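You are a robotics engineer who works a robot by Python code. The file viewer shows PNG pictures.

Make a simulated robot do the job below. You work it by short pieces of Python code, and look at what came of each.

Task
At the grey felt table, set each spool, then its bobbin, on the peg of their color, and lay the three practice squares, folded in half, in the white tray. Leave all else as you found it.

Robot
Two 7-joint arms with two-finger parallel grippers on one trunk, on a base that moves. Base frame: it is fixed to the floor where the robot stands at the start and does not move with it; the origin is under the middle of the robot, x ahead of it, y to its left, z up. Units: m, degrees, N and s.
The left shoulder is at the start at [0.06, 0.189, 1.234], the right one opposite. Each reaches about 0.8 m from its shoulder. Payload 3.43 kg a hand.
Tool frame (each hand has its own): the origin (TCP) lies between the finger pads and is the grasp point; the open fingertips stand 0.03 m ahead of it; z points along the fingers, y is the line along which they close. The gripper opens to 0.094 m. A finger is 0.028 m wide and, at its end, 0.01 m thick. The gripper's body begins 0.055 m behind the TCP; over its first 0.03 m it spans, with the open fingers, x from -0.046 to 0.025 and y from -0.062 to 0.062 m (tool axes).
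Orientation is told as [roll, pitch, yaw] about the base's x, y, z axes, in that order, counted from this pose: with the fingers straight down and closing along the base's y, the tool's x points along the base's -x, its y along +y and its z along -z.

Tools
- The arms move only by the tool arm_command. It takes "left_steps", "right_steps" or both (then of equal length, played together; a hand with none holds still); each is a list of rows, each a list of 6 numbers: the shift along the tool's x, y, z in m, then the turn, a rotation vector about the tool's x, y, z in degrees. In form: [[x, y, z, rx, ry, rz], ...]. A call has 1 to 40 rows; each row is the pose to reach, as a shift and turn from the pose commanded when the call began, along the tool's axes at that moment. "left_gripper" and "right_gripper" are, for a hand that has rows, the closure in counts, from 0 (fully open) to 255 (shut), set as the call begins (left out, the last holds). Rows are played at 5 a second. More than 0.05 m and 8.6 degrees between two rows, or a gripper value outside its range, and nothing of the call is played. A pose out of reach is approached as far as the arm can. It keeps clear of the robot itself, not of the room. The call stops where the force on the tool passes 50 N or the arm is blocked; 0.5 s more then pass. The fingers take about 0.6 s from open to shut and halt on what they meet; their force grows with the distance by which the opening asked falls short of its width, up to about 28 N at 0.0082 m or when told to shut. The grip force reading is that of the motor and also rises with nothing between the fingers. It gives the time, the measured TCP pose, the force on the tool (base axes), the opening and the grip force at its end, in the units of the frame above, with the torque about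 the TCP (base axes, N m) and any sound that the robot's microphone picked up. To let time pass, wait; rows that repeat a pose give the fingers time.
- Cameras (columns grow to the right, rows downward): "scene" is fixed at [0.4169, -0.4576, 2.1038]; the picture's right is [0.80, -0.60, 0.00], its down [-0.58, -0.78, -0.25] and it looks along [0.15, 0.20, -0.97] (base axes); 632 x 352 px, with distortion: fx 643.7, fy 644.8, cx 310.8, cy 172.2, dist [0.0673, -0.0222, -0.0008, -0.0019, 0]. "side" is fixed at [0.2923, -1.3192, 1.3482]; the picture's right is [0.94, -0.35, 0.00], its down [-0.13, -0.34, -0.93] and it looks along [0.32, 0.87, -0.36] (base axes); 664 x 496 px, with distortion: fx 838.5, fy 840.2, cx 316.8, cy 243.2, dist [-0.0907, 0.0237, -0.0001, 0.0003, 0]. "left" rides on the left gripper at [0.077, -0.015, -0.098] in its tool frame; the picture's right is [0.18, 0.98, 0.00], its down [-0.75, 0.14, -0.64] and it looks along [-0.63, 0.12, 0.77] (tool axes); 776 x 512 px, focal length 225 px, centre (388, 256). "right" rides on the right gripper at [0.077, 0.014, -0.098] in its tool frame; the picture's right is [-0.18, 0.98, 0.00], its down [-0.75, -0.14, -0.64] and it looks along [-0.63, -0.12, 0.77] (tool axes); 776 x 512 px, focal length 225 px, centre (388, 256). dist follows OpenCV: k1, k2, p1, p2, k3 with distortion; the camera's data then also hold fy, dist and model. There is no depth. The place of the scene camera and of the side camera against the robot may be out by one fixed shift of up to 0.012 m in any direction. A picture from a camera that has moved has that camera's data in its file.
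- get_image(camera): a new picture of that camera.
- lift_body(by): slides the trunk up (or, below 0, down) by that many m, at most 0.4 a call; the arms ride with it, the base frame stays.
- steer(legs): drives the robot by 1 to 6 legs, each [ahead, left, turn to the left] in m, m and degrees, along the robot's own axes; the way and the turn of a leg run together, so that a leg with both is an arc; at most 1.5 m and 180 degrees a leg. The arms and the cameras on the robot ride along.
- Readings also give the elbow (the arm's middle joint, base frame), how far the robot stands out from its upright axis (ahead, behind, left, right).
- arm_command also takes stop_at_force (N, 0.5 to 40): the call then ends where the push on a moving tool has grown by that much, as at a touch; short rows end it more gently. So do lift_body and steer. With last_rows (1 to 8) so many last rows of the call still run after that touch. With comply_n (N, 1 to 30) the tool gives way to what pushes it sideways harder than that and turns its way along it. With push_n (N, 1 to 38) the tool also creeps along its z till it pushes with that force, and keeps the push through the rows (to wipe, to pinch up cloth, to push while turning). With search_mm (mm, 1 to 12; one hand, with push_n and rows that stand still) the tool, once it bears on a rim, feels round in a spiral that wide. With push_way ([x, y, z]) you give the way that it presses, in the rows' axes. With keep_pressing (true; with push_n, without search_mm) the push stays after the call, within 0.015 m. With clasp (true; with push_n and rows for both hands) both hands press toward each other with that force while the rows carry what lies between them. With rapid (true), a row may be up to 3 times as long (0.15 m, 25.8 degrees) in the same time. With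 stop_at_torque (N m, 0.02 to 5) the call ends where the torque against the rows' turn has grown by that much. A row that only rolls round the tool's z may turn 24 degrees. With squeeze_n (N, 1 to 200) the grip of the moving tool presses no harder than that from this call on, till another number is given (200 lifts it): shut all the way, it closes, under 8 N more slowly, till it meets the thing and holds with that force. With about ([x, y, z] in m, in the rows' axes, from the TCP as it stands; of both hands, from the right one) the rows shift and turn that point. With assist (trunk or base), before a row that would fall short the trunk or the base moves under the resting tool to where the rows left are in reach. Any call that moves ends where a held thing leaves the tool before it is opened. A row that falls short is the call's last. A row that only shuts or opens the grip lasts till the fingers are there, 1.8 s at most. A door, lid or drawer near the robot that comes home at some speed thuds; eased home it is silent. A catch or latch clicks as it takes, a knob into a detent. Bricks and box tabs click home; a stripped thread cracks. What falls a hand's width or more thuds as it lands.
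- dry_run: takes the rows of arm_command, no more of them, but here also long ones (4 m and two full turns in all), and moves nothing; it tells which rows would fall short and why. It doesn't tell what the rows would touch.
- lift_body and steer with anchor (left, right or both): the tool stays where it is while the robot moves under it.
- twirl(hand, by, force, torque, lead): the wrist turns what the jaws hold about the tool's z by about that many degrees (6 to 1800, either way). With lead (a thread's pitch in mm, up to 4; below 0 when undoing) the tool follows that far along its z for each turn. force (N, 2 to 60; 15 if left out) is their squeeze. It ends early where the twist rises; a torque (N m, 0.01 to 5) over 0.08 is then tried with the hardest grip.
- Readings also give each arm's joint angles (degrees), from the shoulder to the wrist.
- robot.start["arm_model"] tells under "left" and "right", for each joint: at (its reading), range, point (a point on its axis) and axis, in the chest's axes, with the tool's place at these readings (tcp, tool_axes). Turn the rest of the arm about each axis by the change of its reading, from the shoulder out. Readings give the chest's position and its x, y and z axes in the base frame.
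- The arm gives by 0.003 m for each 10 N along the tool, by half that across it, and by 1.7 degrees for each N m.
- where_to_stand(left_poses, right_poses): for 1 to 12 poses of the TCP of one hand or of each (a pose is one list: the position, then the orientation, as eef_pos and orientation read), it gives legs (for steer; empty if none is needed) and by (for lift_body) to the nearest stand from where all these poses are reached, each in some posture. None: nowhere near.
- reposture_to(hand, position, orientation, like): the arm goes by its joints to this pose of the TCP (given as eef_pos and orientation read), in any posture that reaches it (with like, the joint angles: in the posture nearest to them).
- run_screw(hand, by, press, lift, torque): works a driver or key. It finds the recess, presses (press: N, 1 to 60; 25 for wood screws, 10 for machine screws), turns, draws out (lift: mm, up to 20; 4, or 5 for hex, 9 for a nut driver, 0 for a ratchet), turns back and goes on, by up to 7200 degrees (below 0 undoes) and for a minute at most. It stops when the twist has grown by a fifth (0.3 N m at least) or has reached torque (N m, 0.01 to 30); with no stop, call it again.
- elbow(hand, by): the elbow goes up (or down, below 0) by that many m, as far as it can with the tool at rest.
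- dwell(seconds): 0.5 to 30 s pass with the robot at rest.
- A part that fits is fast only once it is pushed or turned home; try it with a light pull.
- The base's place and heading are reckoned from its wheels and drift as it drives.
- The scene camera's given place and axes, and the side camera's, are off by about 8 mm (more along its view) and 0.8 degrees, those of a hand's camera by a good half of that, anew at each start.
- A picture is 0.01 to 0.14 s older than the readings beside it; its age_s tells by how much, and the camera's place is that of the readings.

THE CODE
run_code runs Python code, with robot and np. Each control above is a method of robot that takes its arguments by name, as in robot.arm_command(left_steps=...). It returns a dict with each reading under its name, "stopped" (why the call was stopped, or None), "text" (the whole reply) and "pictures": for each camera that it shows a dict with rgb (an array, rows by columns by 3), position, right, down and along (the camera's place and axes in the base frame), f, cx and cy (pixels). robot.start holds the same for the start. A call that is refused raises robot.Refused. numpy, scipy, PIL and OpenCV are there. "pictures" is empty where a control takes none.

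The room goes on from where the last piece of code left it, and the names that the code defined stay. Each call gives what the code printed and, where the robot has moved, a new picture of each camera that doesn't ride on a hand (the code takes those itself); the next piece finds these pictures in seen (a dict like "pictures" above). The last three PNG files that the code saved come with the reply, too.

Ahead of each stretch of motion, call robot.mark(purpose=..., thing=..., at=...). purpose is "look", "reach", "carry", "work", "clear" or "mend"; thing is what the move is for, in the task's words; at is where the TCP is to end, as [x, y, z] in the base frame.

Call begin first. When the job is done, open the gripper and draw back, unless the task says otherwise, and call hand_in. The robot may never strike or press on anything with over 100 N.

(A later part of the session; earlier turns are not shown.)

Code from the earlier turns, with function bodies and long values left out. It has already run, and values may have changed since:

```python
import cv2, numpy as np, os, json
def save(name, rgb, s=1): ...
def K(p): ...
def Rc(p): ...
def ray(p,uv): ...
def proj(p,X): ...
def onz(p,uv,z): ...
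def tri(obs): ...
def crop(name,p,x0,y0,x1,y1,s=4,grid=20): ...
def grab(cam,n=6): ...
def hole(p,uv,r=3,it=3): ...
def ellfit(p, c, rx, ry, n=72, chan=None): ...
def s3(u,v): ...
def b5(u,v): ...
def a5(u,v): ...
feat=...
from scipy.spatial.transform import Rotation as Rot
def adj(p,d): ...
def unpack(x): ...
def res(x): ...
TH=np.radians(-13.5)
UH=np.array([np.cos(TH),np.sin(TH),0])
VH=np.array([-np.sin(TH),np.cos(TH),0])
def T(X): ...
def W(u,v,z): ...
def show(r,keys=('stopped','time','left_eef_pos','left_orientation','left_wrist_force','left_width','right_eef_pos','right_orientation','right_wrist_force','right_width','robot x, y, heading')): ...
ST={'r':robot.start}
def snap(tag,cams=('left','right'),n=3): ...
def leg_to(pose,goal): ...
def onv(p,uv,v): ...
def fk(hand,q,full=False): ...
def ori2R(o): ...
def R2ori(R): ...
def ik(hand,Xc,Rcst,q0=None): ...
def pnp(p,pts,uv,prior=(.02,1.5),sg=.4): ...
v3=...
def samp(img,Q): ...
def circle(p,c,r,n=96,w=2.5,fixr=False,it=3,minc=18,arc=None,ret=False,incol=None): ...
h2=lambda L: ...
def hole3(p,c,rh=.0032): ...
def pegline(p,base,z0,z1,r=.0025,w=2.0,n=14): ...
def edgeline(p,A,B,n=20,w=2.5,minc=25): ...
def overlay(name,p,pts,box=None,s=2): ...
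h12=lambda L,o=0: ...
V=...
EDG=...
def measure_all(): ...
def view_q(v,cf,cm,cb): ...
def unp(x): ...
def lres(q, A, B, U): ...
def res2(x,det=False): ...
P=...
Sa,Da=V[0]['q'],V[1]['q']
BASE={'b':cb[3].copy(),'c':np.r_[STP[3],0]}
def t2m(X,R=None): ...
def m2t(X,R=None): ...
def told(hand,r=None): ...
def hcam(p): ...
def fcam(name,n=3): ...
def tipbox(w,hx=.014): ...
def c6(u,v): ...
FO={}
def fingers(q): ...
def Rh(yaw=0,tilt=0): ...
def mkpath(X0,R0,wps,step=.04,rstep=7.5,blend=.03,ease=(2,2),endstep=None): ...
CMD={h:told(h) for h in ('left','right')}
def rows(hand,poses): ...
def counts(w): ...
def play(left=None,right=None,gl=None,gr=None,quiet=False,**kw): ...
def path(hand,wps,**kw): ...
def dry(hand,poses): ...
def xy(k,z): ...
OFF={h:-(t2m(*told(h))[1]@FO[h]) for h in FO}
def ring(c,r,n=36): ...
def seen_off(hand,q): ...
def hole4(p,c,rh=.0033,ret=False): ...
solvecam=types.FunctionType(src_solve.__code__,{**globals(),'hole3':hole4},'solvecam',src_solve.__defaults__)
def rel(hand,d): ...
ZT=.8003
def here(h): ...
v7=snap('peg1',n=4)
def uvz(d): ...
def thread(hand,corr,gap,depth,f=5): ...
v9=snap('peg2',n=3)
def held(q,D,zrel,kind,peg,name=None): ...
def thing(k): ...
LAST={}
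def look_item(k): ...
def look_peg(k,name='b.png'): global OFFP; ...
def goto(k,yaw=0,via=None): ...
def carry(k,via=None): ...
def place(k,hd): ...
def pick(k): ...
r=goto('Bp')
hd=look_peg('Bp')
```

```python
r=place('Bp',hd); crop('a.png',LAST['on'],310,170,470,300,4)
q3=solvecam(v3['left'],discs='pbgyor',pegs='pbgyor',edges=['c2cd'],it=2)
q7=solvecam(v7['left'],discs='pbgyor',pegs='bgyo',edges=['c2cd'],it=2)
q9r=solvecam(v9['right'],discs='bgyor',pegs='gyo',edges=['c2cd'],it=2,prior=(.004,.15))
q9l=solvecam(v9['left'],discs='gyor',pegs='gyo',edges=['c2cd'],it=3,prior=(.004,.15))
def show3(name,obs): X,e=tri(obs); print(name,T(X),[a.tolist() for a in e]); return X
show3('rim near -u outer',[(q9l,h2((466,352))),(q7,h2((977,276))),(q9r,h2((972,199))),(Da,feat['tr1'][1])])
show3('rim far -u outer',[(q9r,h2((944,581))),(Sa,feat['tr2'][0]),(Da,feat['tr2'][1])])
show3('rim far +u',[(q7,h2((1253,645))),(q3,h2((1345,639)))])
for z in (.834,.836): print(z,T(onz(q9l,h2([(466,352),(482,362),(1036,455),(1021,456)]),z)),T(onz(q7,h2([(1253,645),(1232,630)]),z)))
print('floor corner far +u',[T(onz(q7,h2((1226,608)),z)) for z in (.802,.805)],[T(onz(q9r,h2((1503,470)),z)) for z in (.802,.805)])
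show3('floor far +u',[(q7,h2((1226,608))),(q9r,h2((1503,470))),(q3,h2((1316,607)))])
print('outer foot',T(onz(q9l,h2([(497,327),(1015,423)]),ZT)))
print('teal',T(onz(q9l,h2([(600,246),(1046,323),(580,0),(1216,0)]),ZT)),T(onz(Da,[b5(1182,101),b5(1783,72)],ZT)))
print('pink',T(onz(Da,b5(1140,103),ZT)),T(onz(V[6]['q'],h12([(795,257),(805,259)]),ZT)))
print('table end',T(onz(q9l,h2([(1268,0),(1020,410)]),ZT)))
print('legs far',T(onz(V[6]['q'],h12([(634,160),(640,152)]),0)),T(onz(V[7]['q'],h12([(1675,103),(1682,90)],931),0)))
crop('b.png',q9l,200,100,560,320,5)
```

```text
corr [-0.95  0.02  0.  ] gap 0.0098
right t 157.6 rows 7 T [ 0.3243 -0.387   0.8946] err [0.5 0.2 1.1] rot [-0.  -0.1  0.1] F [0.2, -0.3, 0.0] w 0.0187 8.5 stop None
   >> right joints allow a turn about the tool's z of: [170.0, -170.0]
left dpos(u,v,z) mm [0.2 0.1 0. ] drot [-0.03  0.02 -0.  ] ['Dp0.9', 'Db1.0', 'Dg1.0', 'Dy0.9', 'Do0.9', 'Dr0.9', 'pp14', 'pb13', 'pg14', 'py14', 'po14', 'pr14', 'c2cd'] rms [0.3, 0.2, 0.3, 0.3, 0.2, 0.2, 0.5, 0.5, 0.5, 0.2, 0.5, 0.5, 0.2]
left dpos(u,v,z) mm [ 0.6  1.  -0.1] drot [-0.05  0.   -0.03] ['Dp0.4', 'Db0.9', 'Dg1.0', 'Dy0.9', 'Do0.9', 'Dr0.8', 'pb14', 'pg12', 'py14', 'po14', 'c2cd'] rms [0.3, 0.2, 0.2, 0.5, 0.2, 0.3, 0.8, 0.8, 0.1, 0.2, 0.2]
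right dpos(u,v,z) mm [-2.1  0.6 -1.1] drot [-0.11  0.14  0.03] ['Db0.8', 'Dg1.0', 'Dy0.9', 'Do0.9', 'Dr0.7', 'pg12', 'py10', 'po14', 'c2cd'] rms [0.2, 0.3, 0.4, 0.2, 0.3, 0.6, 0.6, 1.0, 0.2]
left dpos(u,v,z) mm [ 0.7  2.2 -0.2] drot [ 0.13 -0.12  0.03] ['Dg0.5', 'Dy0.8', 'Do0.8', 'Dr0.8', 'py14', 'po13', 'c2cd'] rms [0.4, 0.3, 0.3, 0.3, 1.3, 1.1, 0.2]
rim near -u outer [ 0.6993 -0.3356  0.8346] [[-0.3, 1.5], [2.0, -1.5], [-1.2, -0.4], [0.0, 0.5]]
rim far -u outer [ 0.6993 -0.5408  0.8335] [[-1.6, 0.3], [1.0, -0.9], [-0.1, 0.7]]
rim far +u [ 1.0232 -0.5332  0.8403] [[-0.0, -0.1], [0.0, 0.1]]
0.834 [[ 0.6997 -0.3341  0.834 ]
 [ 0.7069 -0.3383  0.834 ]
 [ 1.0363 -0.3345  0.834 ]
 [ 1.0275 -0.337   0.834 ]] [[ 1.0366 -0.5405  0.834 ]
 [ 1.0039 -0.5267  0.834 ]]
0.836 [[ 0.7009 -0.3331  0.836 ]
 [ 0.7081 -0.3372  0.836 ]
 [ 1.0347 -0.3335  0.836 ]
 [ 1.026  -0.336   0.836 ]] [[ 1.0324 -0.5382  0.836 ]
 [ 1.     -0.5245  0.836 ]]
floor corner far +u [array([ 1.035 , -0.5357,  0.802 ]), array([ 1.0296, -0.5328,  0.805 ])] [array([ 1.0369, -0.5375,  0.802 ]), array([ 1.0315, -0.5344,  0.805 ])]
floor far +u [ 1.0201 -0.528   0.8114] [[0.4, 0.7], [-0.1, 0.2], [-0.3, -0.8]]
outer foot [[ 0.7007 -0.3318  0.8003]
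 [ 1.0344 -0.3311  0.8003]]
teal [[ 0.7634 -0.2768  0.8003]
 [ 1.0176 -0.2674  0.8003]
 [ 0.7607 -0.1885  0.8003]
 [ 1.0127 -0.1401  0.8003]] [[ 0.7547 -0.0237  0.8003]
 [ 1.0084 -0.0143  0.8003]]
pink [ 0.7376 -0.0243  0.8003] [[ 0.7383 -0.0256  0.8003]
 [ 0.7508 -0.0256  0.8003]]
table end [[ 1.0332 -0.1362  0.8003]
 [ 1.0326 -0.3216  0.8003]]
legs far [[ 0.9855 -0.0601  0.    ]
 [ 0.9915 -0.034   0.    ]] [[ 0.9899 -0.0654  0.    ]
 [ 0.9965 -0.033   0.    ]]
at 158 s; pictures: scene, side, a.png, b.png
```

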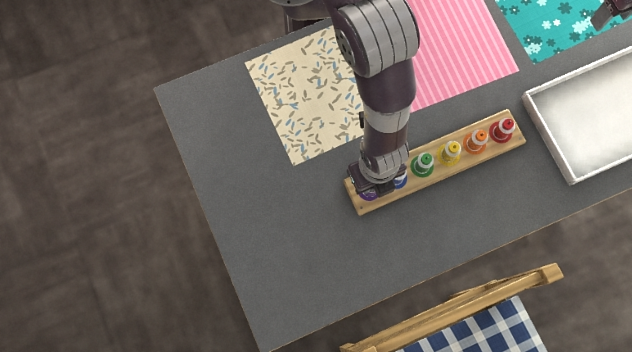

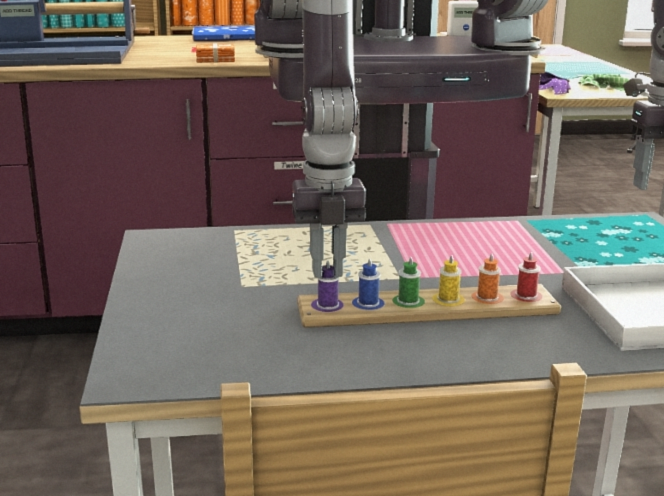

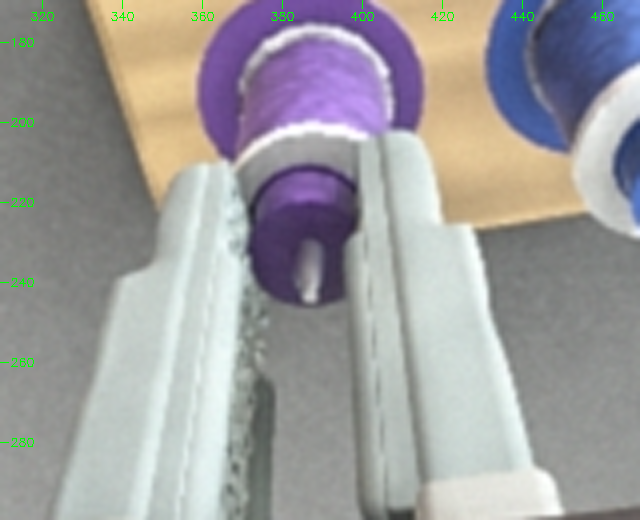

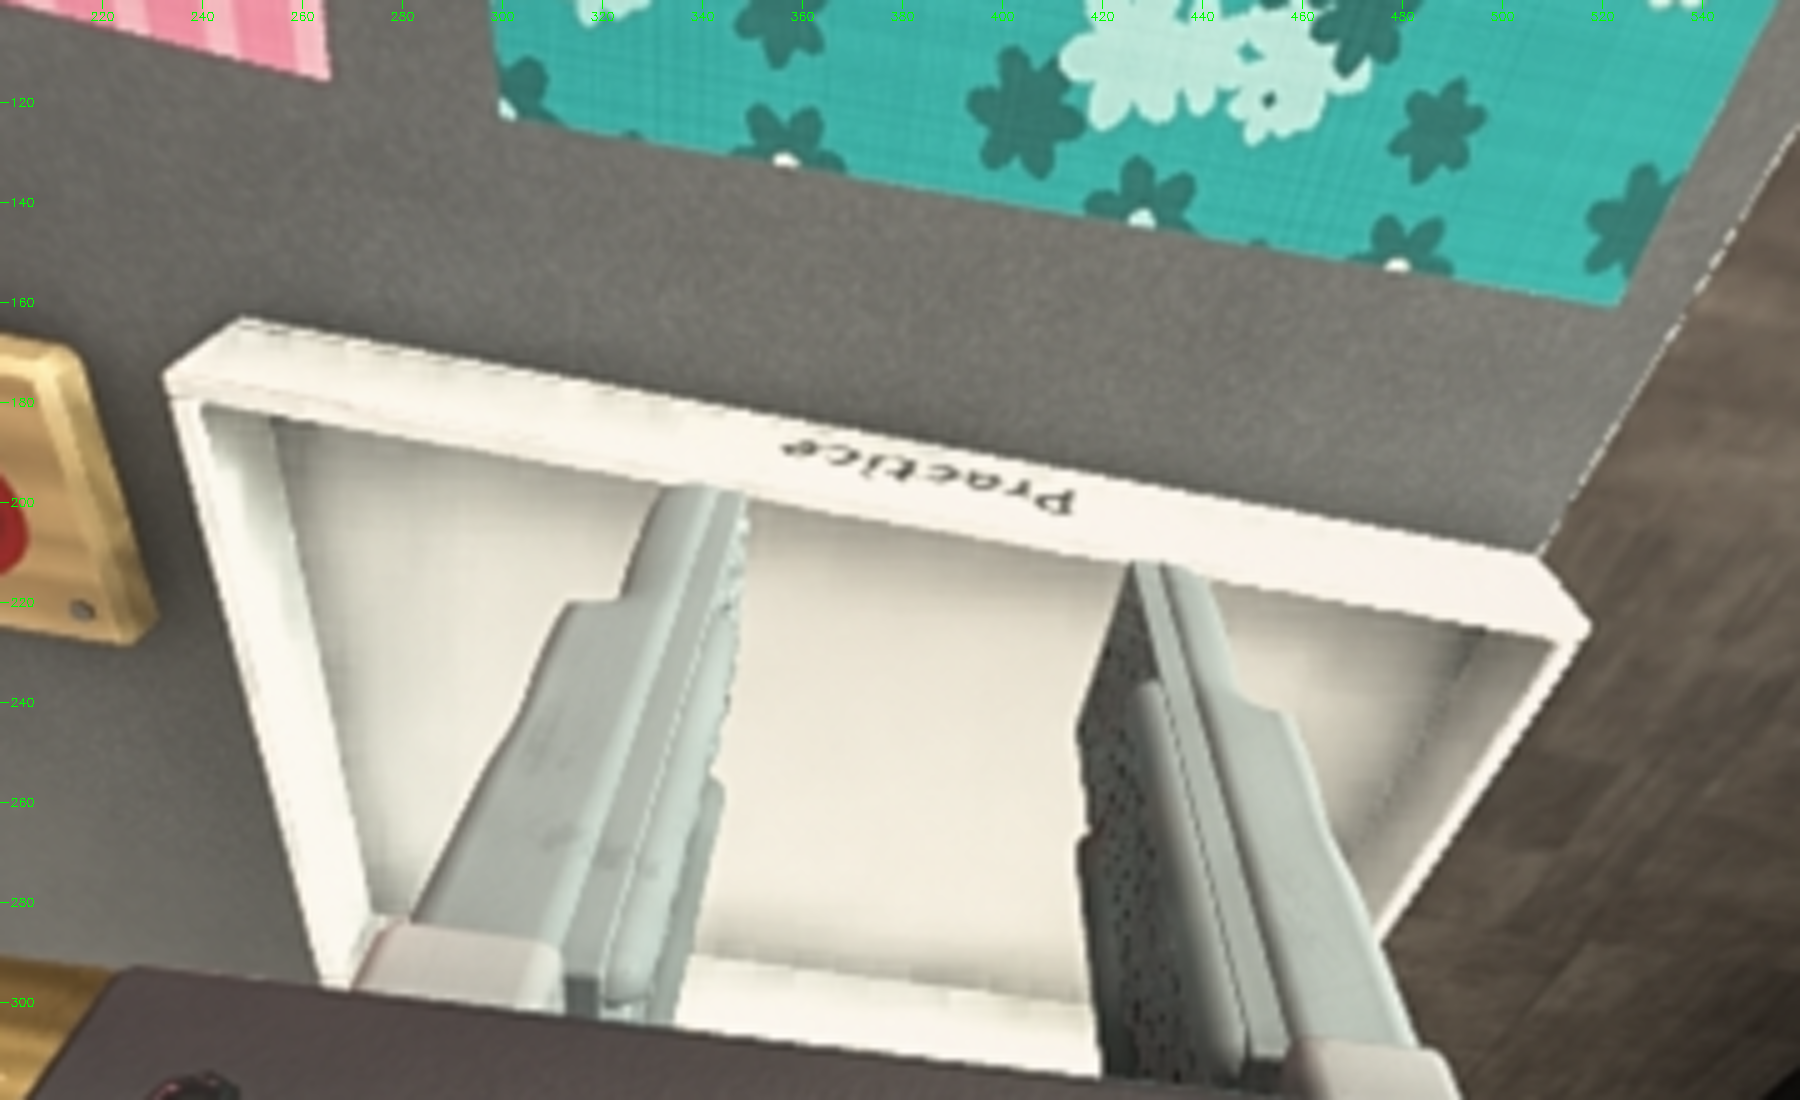

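```python
CL={'cream':np.array([(0.1966,-0.0225),(0.4506,-0.018),(0.4549,-0.2713),(0.2007,-0.2764)]),
    'pink':np.array([(0.4834,-0.0157),(0.7376,-0.0245),(0.7280,-0.278),(0.4744,-0.2692)]),
    'teal':np.array([(0.7547,-0.0237),(1.0084,-0.0143),(1.0176,-0.2674),(0.7634,-0.2768)])}
def Rcl(hand,tilt=0,ang=0):
    R=ori2R([0,0,np.degrees(TH)-90+(90 if hand=='right' else -90)])
    return Rot.from_rotvec([0,0,np.radians(ang)]).as_matrix()@Rot.from_rotvec(-UH*np.radians(tilt)).as_matrix()@R
def tip2tcp(Xtip,R): return Xtip-R[:,2]*.03
def pinchpts(c,inset=.02):
    a,b,c_,d=c; m0=(a+d)/2; m1=(b+c_)/2; e=(m1-m0)/np.linalg.norm(m1-m0)
    return {'right':m0+e*inset,'left':m1-e*inset},np.degrees(np.arctan2(e[1],e[0]))
x,y,h=ST['r']['robot x, y, heading']; cur=T(t2m([x,y,0])); print('stand',cur,h+np.degrees(BASE['b'][4]))
def dry2(seq,stand):
    sh=(cur[0]-stand[0])*UH+(cur[1]-stand[1])*VH
    a={h+'_steps':rows(h,[m2t(s[h][0]+sh,s[h][1]) for s in seq]) for h in('left','right')}
    return robot.dry_run(**a)['text']
def both(uvs,z,tilt=0,ang=0): return {h:(tip2tcp(W(*uvs[h],z),Rcl(h,tilt,ang)),Rcl(h,tilt,ang)) for h in('left','right')}
def trayp(v,du=0): return {'right':(.8725-.107+du,v),'left':(.8725+.107+du,v)}
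up={'left':(here('left'),Rh()),'right':(here('right')+[0,0,.06],Rh())}
for name,stand in (('cream',(.50,.09)),('cream',(.47,.11)),('cream',(.44,.13)),('pink',(.68,.09)),('teal',(.68,.09)),('teal',(.68,.11))):
    pp_,ang=pinchpts(CL[name])
    s0={h:(up[h][0]-((cur[0]-stand[0])*UH+(cur[1]-stand[1])*VH),up[h][1]) for h in up}
    seq=[s0,both(pp_,.92,0,ang),both(pp_,.80,0,ang),both(pp_,.96,0,ang)]
    if name!='cream': seq+=[both(trayp(-.25),.97,5),both(trayp(-.52),.96,25),both(trayp(-.52),.915,25),both(trayp(-.45),.87,35),both(trayp(-.39),.82,40),both(trayp(-.33),.89,40)]
    print(name,stand,pp_,round(ang,1),dry2(seq,stand))
```

```text
stand [0.4971 0.0135 0.    ] -102.5760378561706
cream (0.5, 0.09) {'right': array([ 0.2186, -0.1491]), 'left': array([ 0.4328, -0.145 ])} 1.1 every row is in reach
cream (0.47, 0.11) {'right': array([ 0.2186, -0.1491]), 'left': array([ 0.4328, -0.145 ])} 1.1 every row is in reach
cream (0.44, 0.13) {'right': array([ 0.2186, -0.1491]), 'left': array([ 0.4328, -0.145 ])} 1.1 every row is in reach
pink (0.68, 0.09) {'right': array([ 0.4989, -0.1431]), 'left': array([ 0.7128, -0.1506])} -2.0 left hand would fall short: row 8, 9, 10 (row 8: joint 3, 7 at its end (1 is at the shoulder); short by 0.008 m and 1.0 degrees; another posture of the arm reaches the last pose; with assist the robot looks for a place from which the rows are in reach)
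right hand would fall short: row 5, 6, 7 (row 5: joint 4 at its end (1 is at the shoulder); short by 0.137 m and 3.0 degrees; another posture of the arm reaches the last pose; with assist the robot looks for a place from which the rows are in reach)
teal (0.68, 0.09) {'right': array([ 0.779 , -0.1495]), 'left': array([ 0.993 , -0.1416])} 2.1 left hand would fall short: row 8, 9, 10 (row 8: joint 3, 7 at its end (1 is at the shoulder); short by 0.008 m and 1.0 degrees; another posture of the arm reaches the last pose; with assist the robot looks for a place from which the rows are in reach)
teal (0.68, 0.11) {'right': array([ 0.779 , -0.1495]), 'left': array([ 0.993 , -0.1416])} 2.1 left hand would fall short: row 9, 10 (row 9: joint 3, 7 at its end (1 is at the shoulder); short by 0.075 m and 5.0 degrees; another posture of the arm reaches the last pose; with assist the robot looks for a place from which the rows are in reach)
at 158 s; pictures: scene, side
```

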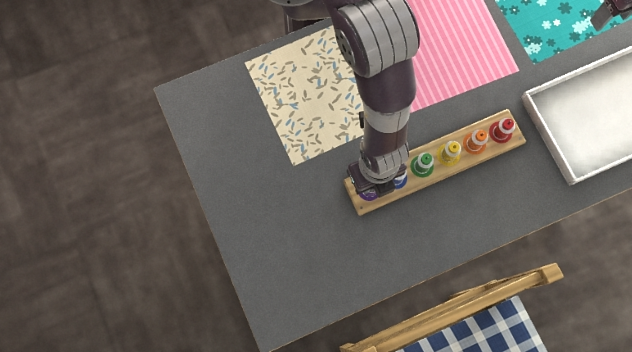

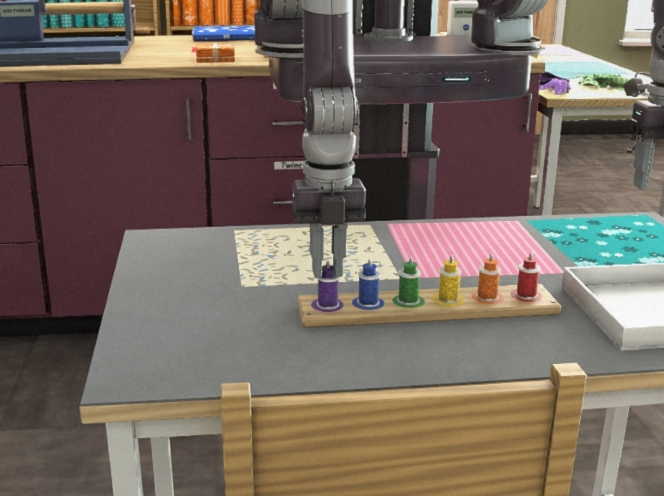

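```python
for name,stand in (('pink',(.68,.11)),('teal',(.68,.11)),('pink',(.68,.13)),('teal',(.68,.13))):
  for t1,t2 in ((18,22),(22,25)):
    pp_,ang=pinchpts(CL[name])
    s0={h:(up[h][0]-((cur[0]-stand[0])*UH+(cur[1]-stand[1])*VH),up[h][1]) for h in up}
    mid={h:(pp_[h]+np.array(trayp(-.3)[h]))/2 for h in pp_}
    seq=[s0,both(pp_,.90,0,ang),both(pp_,.80,0,ang),both(pp_,.93,0,ang),both(mid,.96,0),both(trayp(-.3),.96,0),both(trayp(-.42),.96,10),both(trayp(-.52),.95,t1),both(trayp(-.52),.915,t1),both(trayp(-.45),.87,t2),both(trayp(-.385),.815,t2),both(trayp(-.35),.88,10),both(trayp(-.25),.90,0)]
    print(name,stand,t1,t2,dry2(seq,stand))
def ikseq(seq,stand,zc=1.24):
    Rb=Rot.from_rotvec([0,0,TH-np.pi/2]).as_matrix(); c=W(*stand,zc)
    for h in('left','right'):
        q=np.array(ST['r'][h+'_joint angles'])
        for s in seq[1:]:
            q,e=ik(h,Rb.T@(s[h][0]-c),Rb.T@s[h][1],q); print(h,T(s[h][0]).round(2),q.round(0),round(e,1))
ikseq(seq,(.68,.12))
print(ST['r']['chest position'],ST['r']['left_joint angles'],ST['r']['right_joint angles'])
```

```text
pink (0.68, 0.11) 18 22 every row is in reach
pink (0.68, 0.11) 22 25 every row is in reach
teal (0.68, 0.11) 18 22 every row is in reach
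teal (0.68, 0.11) 22 25 every row is in reach
pink (0.68, 0.13) 18 22 every row is in reach
pink (0.68, 0.13) 22 25 every row is in reach
teal (0.68, 0.13) 18 22 every row is in reach
teal (0.68, 0.13) 22 25 every row is in reach
left [ 0.99 -0.14  0.93] [ 31.  15.  59. 106. -42.   0. -77.] 0.0
left [ 0.99 -0.14  0.83] [ 31.  23.  85.  72. -42.   0. -77.] 0.0
left [ 0.99 -0.14  0.96] [  31.   -4.   74.   99.   -0.   12. -119.] 0.0
left [ 0.99 -0.22  0.99] [  22.    2.   66.   89.   -0.   24. -112.] 0.0
left [ 0.98 -0.3   0.99] [  17.   16.   58.   74.   -0.   32. -107.] 0.0
left [ 0.98 -0.41  0.99] [  14.   32.   48.   57.    4.   33. -107.] 0.0
left [ 0.98 -0.51  0.98] [  13.   48.   40.   43.   10.   28. -110.] 0.0
left [ 0.98 -0.51  0.94] [  13.   54.   40.   40.   11.   26. -111.] 0.0
left [ 0.98 -0.44  0.9 ] [  15.   39.   70.   35.   28.   13. -131.] 0.0
left [ 0.98 -0.37  0.84] [  18.   36.   95.   16.   41.   11. -147.] 0.0
left [ 0.98 -0.34  0.91] [  17.   20.   92.   28.    6.   30. -111.] 0.0
left [ 0.98 -0.25  0.93] [  19.    2.   95.   51.   -0.   32. -109.] 0.0
right [ 0.78 -0.15  0.93] [-54.  33.  41.  90.   0.  16. -39.] 0.0
right [ 0.78 -0.15  0.83] [-54.  51.  42.  78.   1.   9. -39.] 0.0
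right [ 0.78 -0.15  0.96] [-54.  29.  39.  94.   0.  19. -39.] 0.0
right [ 0.77 -0.22  0.99] [-44.  31.  33.  87.   0.  29. -46.] 0.0
right [ 0.77 -0.3   0.99] [-37.  41.  27.  76.   0.  37. -53.] 0.0
right [ 0.77 -0.41  0.99] [-32.  55.  18.  58.  -8.  41. -52.] 0.0
right [ 0.77 -0.51  0.98] [-29.  73.   9.  39. -16.  41. -51.] 0.0
right [ 0.77 -0.51  0.94] [-29.  79.   8.  35. -16.  40. -50.] 0.0
right [ 0.77 -0.44  0.9 ] [-34.  61.  35.  43. -36.  23. -25.] 0.0
right [ 0.77 -0.37  0.84] [-38.  56.  56.  34. -50.  20.  -6.] 0.0
right [ 0.77 -0.34  0.91] [-36.  45.  51.  46. -12.  31. -44.] 0.0
right [ 0.77 -0.25  0.93] [-41.  31.  57.  59.   0.  32. -49.] 0.0
[0.9687, 0.0411, 1.2366] [34.6, 22.6, 35.0, 110.5, 0.2, 11.8, -35.2] [-2.0, 35.9, 43.5, 89.9, 0.0, 10.4, 2.6]
at 158 s; pictures: scene, side
```

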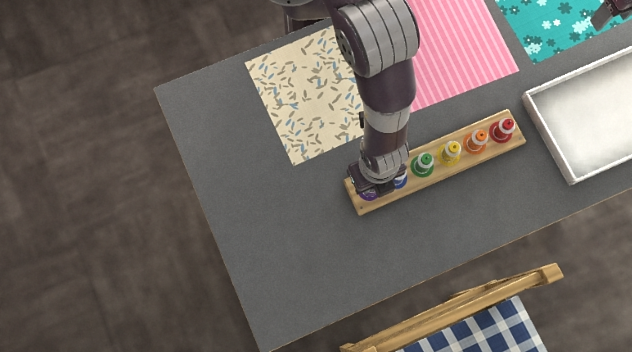

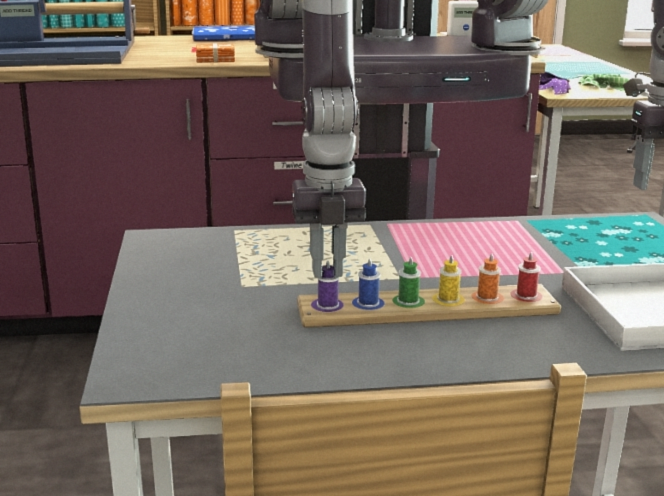

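```python
OFFC={'left':np.array([.0015,.0005,-.0035]),'right':np.array([0.0,0.0,-.0005])}
def offc(h,R): return -R@FO[h]-np.array([.0006,.0004,.0008])
pp_,ang=pinchpts(CL['cream'])
hb=np.radians(ST['r']['robot x, y, heading'][2])+BASE['b'][4]; back=.107; sh=back*np.array([np.cos(hb),np.sin(hb),0])
tg={h:tip2tcp(W(*pp_[h],.84),Rcl(h,0,ang))+offc(h,Rcl(h,0,ang))+sh for h in pp_}
a=here('right')
pr=[CMD['right']]*2+path('right',[(np.r_[a[:2],.945],Rh(),.02),(np.r_[tg['right'][:2],.945],Rcl('right',0,ang-20),.04),(tg['right'],Rcl('right',0,ang))],rstep=8)
pl=path('left',[(np.r_[tg['left'][:2],.95],Rcl('left',0,ang+10),.06),(tg['left'],Rcl('left',0,ang))],rstep=8)
n=max(len(pl),len(pr)); print(len(pl),len(pr))
pl=[CMD['left']]*(n-len(pl))+pl
for (A,_),(B,_) in zip(pl,pr+[pr[-1]]*n): print(T(t2m(A)).round(3),T(t2m(B)).round(3))
print(robot.dry_run(left_steps=rows('left',pl),right_steps=rows('right',pr+[pr[-1]]*(n-len(pr))))['text'])
```

```text
14 17
[ 0.86  -0.29   0.975] [ 0.324 -0.387  0.894]
[ 0.86  -0.29   0.975] [ 0.324 -0.387  0.894]
[ 0.86  -0.29   0.975] [ 0.324 -0.387  0.907]
[ 0.845 -0.289  0.974] [ 0.321 -0.384  0.939]
[ 0.811 -0.286  0.972] [ 0.312 -0.372  0.945]
[ 0.773 -0.282  0.97 ] [ 0.301 -0.359  0.945]
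[ 0.734 -0.279  0.968] [ 0.291 -0.346  0.945]
[ 0.695 -0.276  0.965] [ 0.281 -0.333  0.945]
[ 0.656 -0.272  0.963] [ 0.271 -0.32   0.945]
[ 0.617 -0.269  0.961] [ 0.261 -0.307  0.945]
[ 0.579 -0.266  0.958] [ 0.25  -0.294  0.945]
[ 0.54  -0.262  0.956] [ 0.24  -0.281  0.945]
[ 0.501 -0.259  0.954] [ 0.23  -0.269  0.94 ]
[ 0.464 -0.256  0.945] [ 0.222 -0.258  0.926]
[ 0.441 -0.254  0.914] [ 0.219 -0.255  0.901]
[ 0.438 -0.254  0.88 ] [ 0.219 -0.255  0.879]
[ 0.438 -0.254  0.866] [ 0.219 -0.255  0.869]
every row is in reach
at 158 s; pictures: scene, side
```

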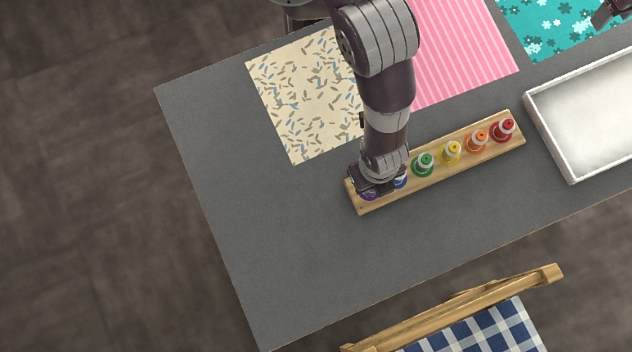

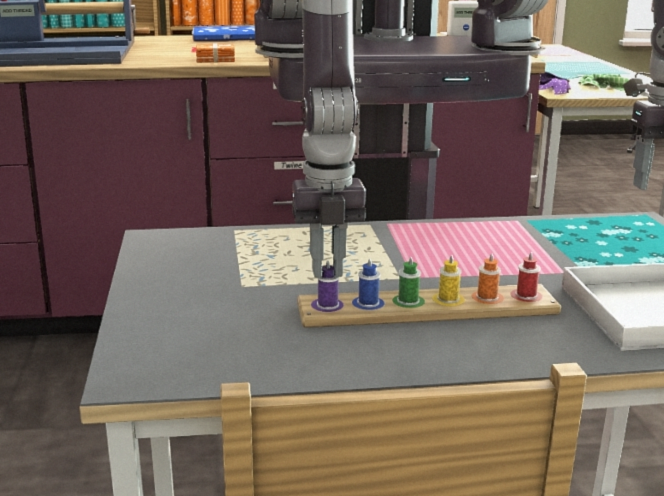

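```python
robot.mark(purpose='reach',thing='cream practice square',at=m2t(tg['right']-sh).round(3).tolist())
r=play(left=pl,right=pr,gr=.046,gl=.046,squeeze_n=200); assert r['stopped'] is None
def drive(legs,**kw):
    old={h:told(h) for h in CMD}
    r=robot.steer(legs=legs,**kw); p0=ST['r']['robot x, y, heading']; p1=r['robot x, y, heading']; ST['r']=r
    Rz=Rot.from_rotvec([0,0,np.radians(p1[2]-p0[2])]).as_matrix()
    for h in CMD: CMD[h]=(Rz@(CMD[h][0]-np.r_[p0[:2],0])+np.r_[p1[:2],0],Rz@CMD[h][1]); print(h,'err',((told(h)[0]-CMD[h][0])*1000).round(1))
    print('t',r['time'],'stand',T(t2m(np.r_[p1[:2],0])),p1[2]+np.degrees(BASE['b'][4]),r['stopped'],r['text'].split('\n')[-1]); return r
r=drive([[-back,0,0]])
w1=snap('cream hover'); D=fcam('side',2)
save('a.png',w1['left']['rgb'][:380],2); save('b.png',w1['right']['rgb'][:380],2); crop('c.png',D,200,130,600,340,4)
```

```text
left t 162.3 rows 17 T [ 0.4375 -0.2543  0.8659] err [-0.2 -0.6  0.1] rot [0.1 0.  0.2] F [-0.1, 0.3, 0.8] w 0.0463 0.1 stop None
right t 162.3 rows 17 T [ 0.219  -0.2542  0.8696] err [-0.3  0.8  0.5] rot [-0.  -0.1 -0.1] F [0.3, -0.4, -0.4] w 0.0458 0.0 stop None
   >> left joints allow a turn about the tool's z of: [130.0, -210.0]
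   >> right joints allow a turn about the tool's z of: [360.0, -220.0]
left err [-1.4 -5.9  0.4]
right err [-2.3 -4.2  0.5]
t 164.1 stand [0.4962 0.1315 0.0001] -102.4760378561706 None chest axes: [[-0.2275, -0.9738, -0.0012], [0.9738, -0.2275, 0.0013], [-0.0015, -0.0008, 1.0]]
at 164 s; pictures: scene, side, a.png, b.png, c.png
```

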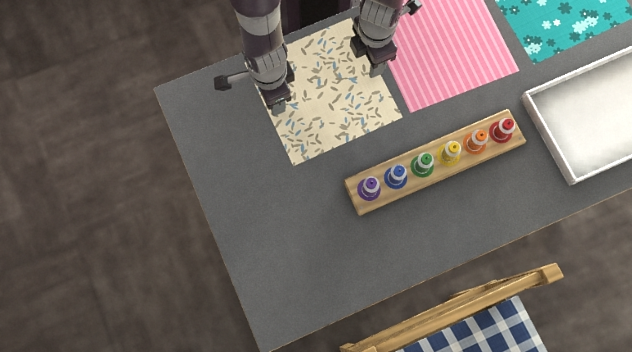

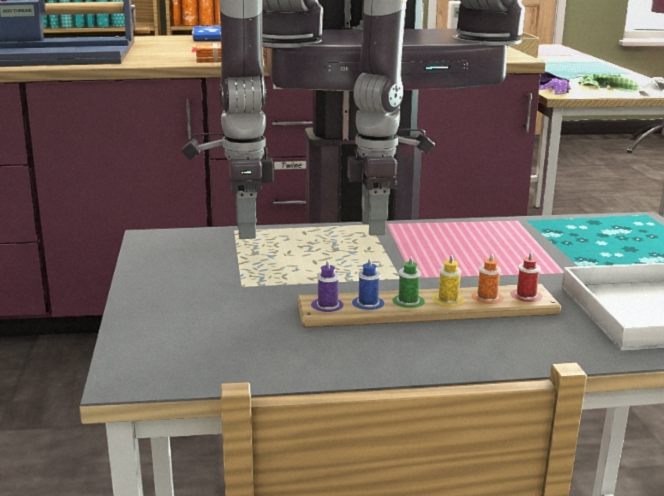

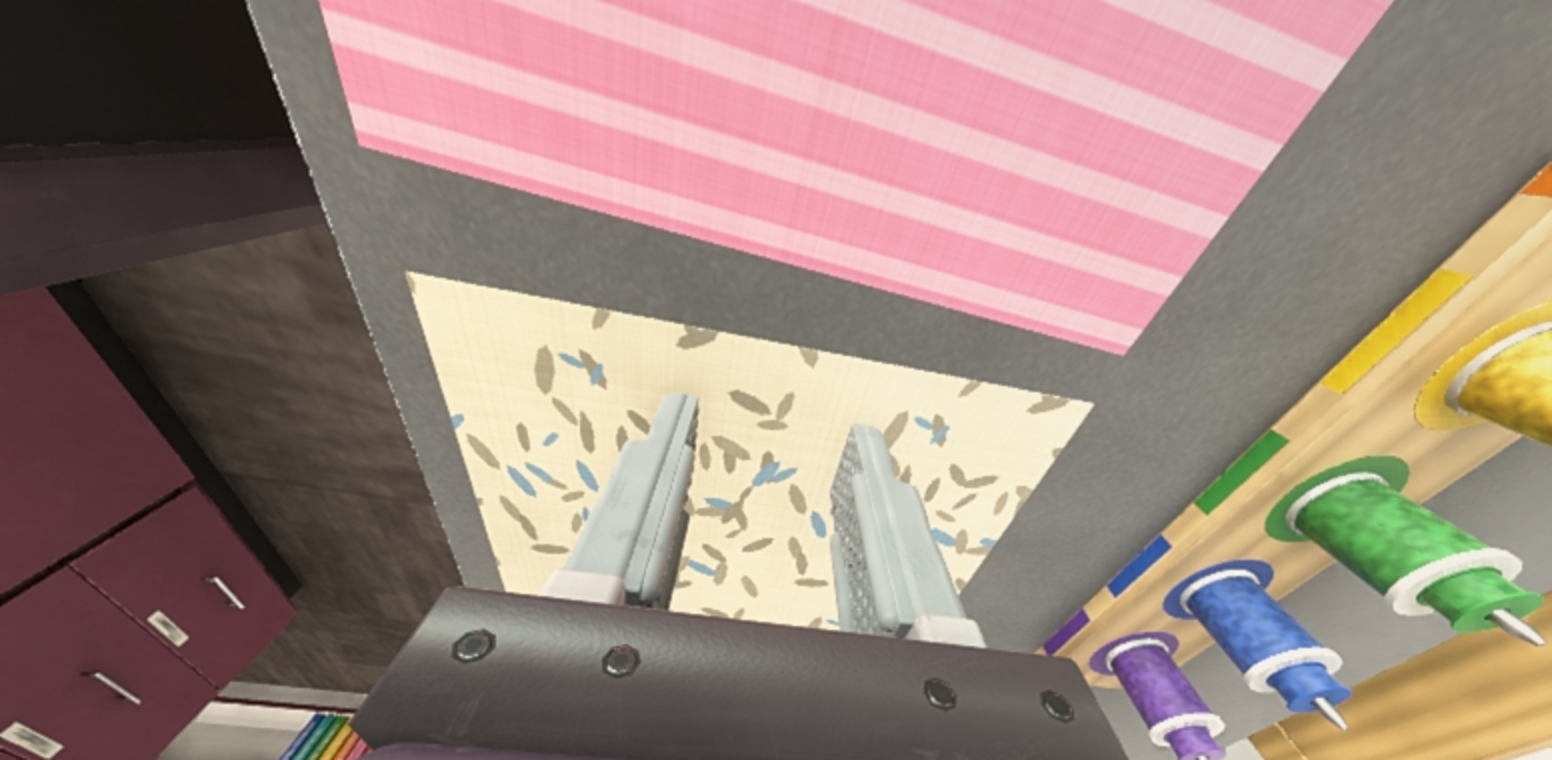

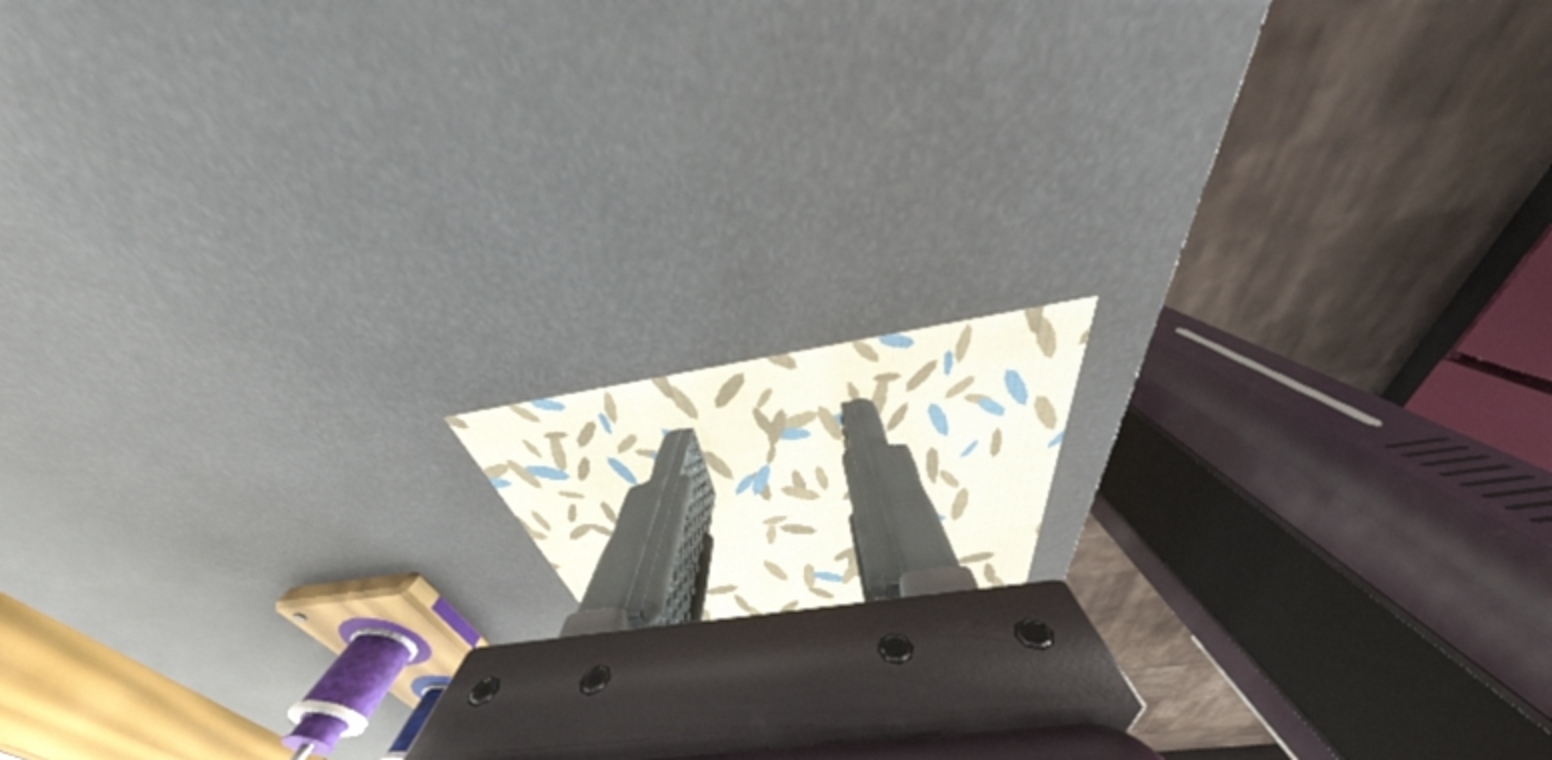

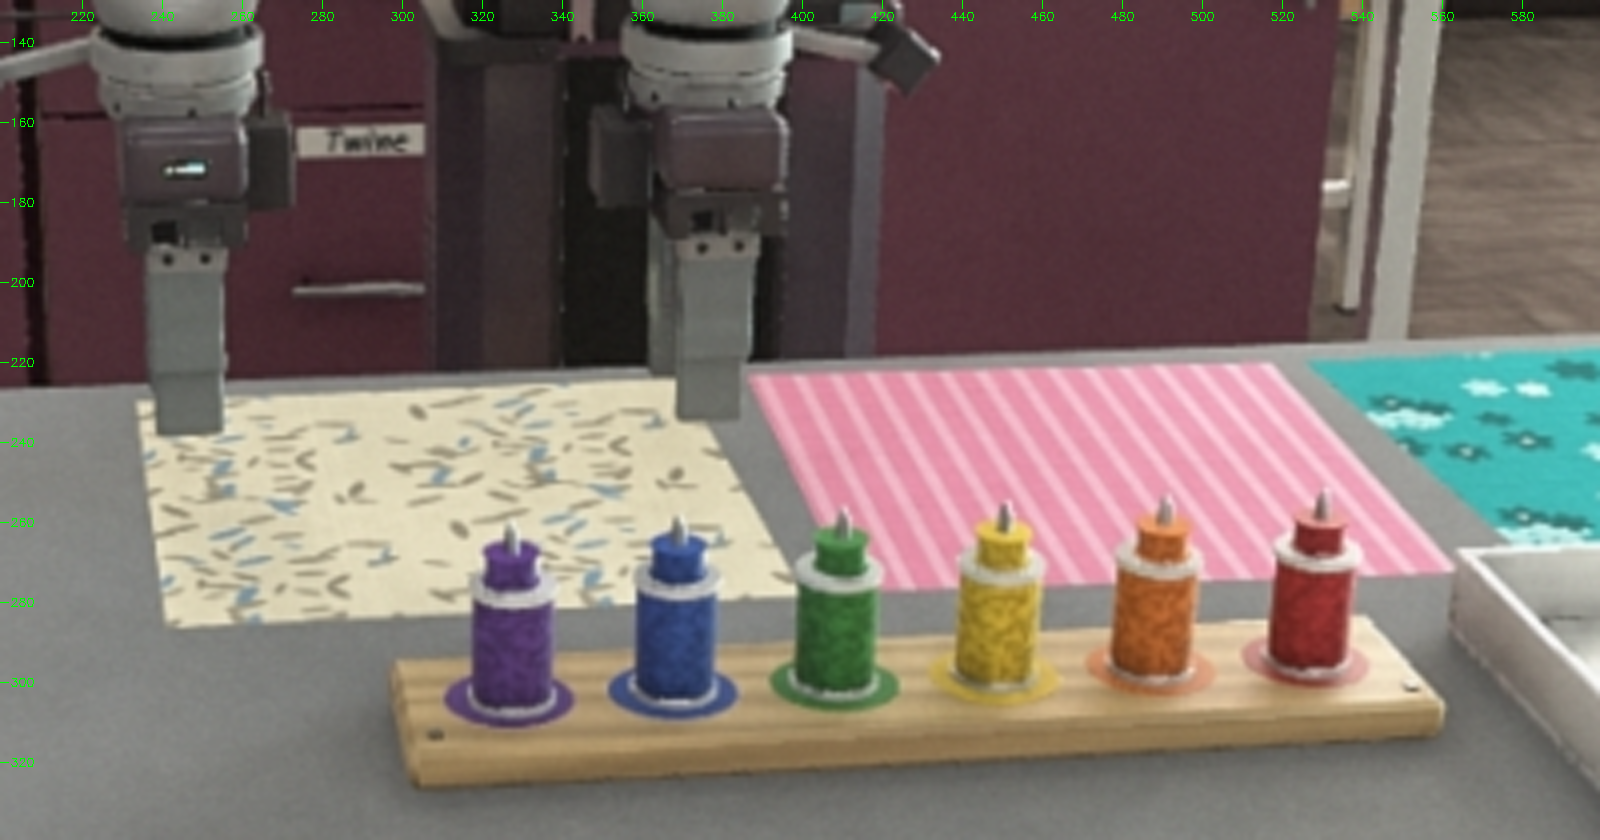

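```python
for n_,pre in (('pink','c2'),('teal','c3')):
    for s_,uv_ in zip('abcd',CL[n_]):
        if pre+s_ not in P: P[pre+s_]=W(*uv_,ZT)
for pre in ('c2','c3'):
    for a_,b_ in ('ab','bc','cd','da'): EDG[pre+a_+b_]=(pre+a_,pre+b_)
def clothcam(p,corners,clicks,edges):
    q0=pnp(hcam(p),[P[k] for k in corners],clicks,prior=(.01,.15),sg=.7)[0]
    q=solvecam(p,edges=edges,q0=q0,it=2,prior=(.01,.2))
    print('  corners',(proj(q,[P[k] for k in corners])-clicks).round(1).tolist()); X,R=fingers(q); print('  tips',T(X+R[:,2]*.03),R2ori(R)); return q
qL=clothcam(w1['left'],['c1b','c1c','c2a','c2d'],h2([(406,270),(1094,403),(359,145),(1124,355)]),['c1ab','c1bc','c1cd','c2da','c2cd'])
qR=clothcam(w1['right'],['c1d','c1a'],h2([(445,417),(1098,295)]),['c1ab','c1da','c1cd'])
print(pp_,ang)
```

```text
left dpos(u,v,z) mm [-0.6 -5.6 -0.6] drot [-0.01  0.1  -0.27] ['c1ab', 'c1bc', 'c1cd', 'c2da', 'c2cd'] rms [0.4, 0.7, 0.4, 0.4, 0.2]
  corners [[-1.3, 0.3], [-0.3, 0.5], [-1.3, -0.8], [-0.4, 0.3]]
  tips [ 0.4331 -0.1461  0.8393] [ -0.0195  -0.1465 167.5952]
right dpos(u,v,z) mm [-2.1  3.3  0.7] drot [ 0.11 -0.05 -0.19] ['c1ab', 'c1da', 'c1cd'] rms [0.5, 0.2, 0.4]
  corners [[-1.1, -0.2], [-0.4, 0.1]]
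  tips [ 0.2159 -0.1401  0.8404] [  0.1298   0.0107 -12.5486]
{'right': array([ 0.2186, -0.1491]), 'left': array([ 0.4328, -0.145 ])} 1.0822000630163482
at 164 s; pictures: none, as the robot has not moved
```

```python
for h in CMD: CMD[h]=told(h)
HO={}
def hoff(h,q):
    X,R=fingers(q); HO[h]=t2m(told(h,q['state'])[0])-X   # told minus true
hoff('left',qL); hoff('right',qR); print(HO)
def tipgoal(h,uv,z,tilt=0,ang=0):
    R=Rcl(h,tilt,ang); return tip2tcp(W(*uv,z),R)+HO[h]-np.array([.0003,.0003,.0008]),R
def tips(h):
    X,R=t2m(*told(h)); return T(X-HO[h]+R[:,2]*.03)
def lower(pp_,ang,z=ZT+.002):
    ps={}
    for h in pp_:
        X,R=tipgoal(h,pp_[h],z,0,ang); ps[h]=path(h,[(X+[0,0,.014],R,.012),(X,None)],step=.018)
    robot.mark(purpose='reach',thing=CNAME,at=ps['right'][-1][0].round(3).tolist())
    return play(left=ps['left'],right=ps['right'])
CNAME='cream practice square'
r=lower(pp_,ang); print(tips('left'),tips('right'))
r=play(left=[CMD['left']]*4,right=[CMD['right']]*4,push_n=4); print(tips('left'),tips('right'))
w2=snap('cream press',n=2)
a=np.hstack([w2['left']['rgb'][130:330,200:560],w2['right']['rgb'][130:330,200:560]]); save('a.png',a,2.5)
```

```text
{'left': array([ 0.0048,  0.0032, -0.003 ]), 'right': array([ 0.0015, -0.0022, -0.0007])}
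left t 165.4 rows 4 T [ 0.4371 -0.1413  0.8289] err [ 0.5 -0.3  0.4] rot [ 0.1 -0.1  0.3] F [0.2, 0.0, 0.7] w 0.0463 0.0 stop None
right t 165.4 rows 4 T [ 0.2206 -0.1505  0.8314] err [0.4 0.6 0.6] rot [-0.  -0.1  0. ] F [0.2, 0.0, 0.2] w 0.0458 0.2 stop None
   >> left joints allow a turn about the tool's z of: [290.0, -360.0]
   >> right joints allow a turn about the tool's z of: [360.0, -220.0]
[ 0.4332 -0.1456  0.8019] [ 0.2187 -0.1487  0.8021]
left t 166.4 rows 4 T [ 0.4365 -0.1412  0.8286] err [ 0.  -0.1  0.1] rot [ 0.1 -0.1 -0.2] F [-0.7, 1.6, 3.7] w 0.0463 0.2 stop None
right t 166.4 rows 4 T [ 0.2204 -0.1506  0.8312] err [0.1 0.6 0.4] rot [-0.  -0.1  0. ] F [2.8, -1.5, 5.2] w 0.0458 0.4 stop None
   >> left_mean force: [-0.3, 0.54, 3.38]
   >> right_mean force: [0.61, -0.51, 3.5]
   >> left joints allow a turn about the tool's z of: [290.0, -360.0]
   >> right joints allow a turn about the tool's z of: [360.0, -220.0]
[ 0.4326 -0.1454  0.8016] [ 0.2184 -0.1488  0.8019]
at 166 s; pictures: scene, side, a.png
```

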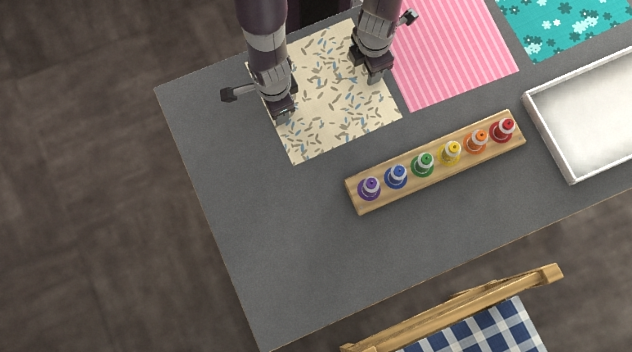

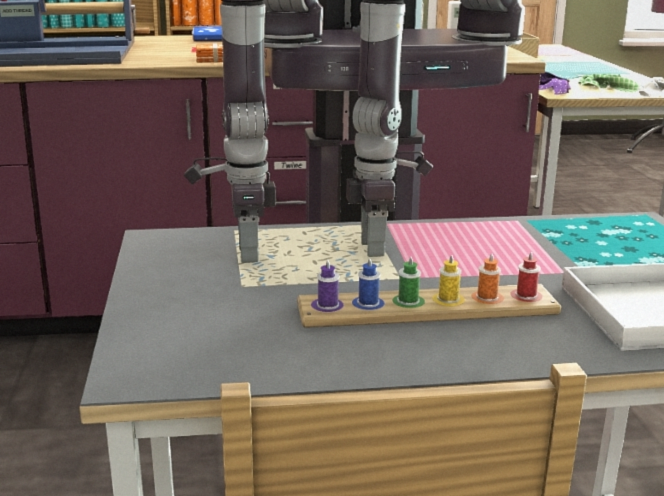

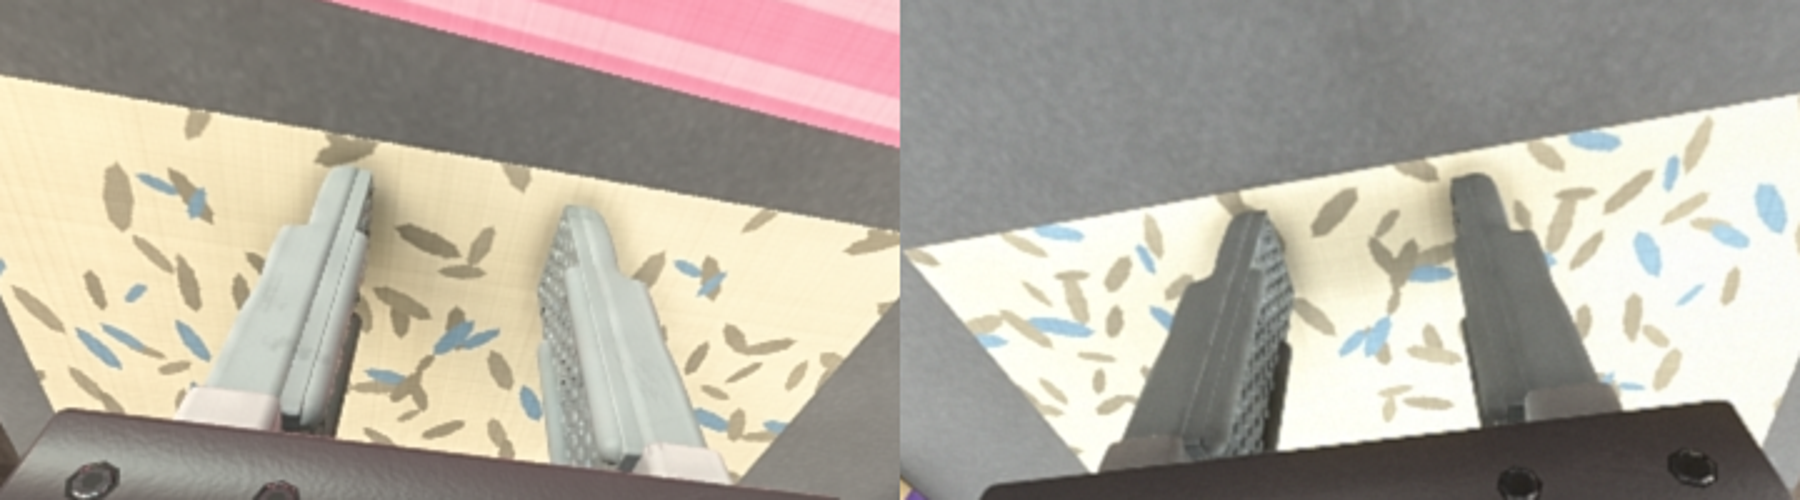

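```python
robot.mark(purpose='work',thing=CNAME,at=told('right')[0].round(3).tolist())
r=play(left=[CMD['left']]*5,right=[CMD['right']]*5,gl=0,gr=0,push_n=4); print(tips('left'),tips('right'))
w3=snap('cream pinch',n=2); D=fcam('side',2)
a=np.hstack([w3['left']['rgb'][110:330,170:600],w3['right']['rgb'][110:330,170:600]]); save('a.png',a,2.2); crop('c.png',D,200,180,440,310,7)
```

```text
left t 168.8 rows 5 T [ 0.4367 -0.1407  0.8285] err [ 0.3  0.5 -0.1] rot [-0.3  0.2  0.1] F [-0.6, 0.2, 5.0] w 0.002 19.1 stop None
right t 168.8 rows 5 T [ 0.2206 -0.1509  0.8312] err [ 0.2 -0.4  0. ] rot [ 0.2  0.1 -0. ] F [-0.3, 0.6, 4.7] w 0.0018 25.7 stop None
   >> left_mean force: [0.02, -0.05, 4.14]
   >> right_mean force: [-0.31, 0.35, 3.81]
   >> left joints allow a turn about the tool's z of: [290.0, -360.0]
   >> right joints allow a turn about the tool's z of: [360.0, -220.0]
[ 0.4328 -0.145   0.8015] [ 0.2187 -0.149   0.8019]
at 169 s; pictures: scene, side, a.png, c.png
```

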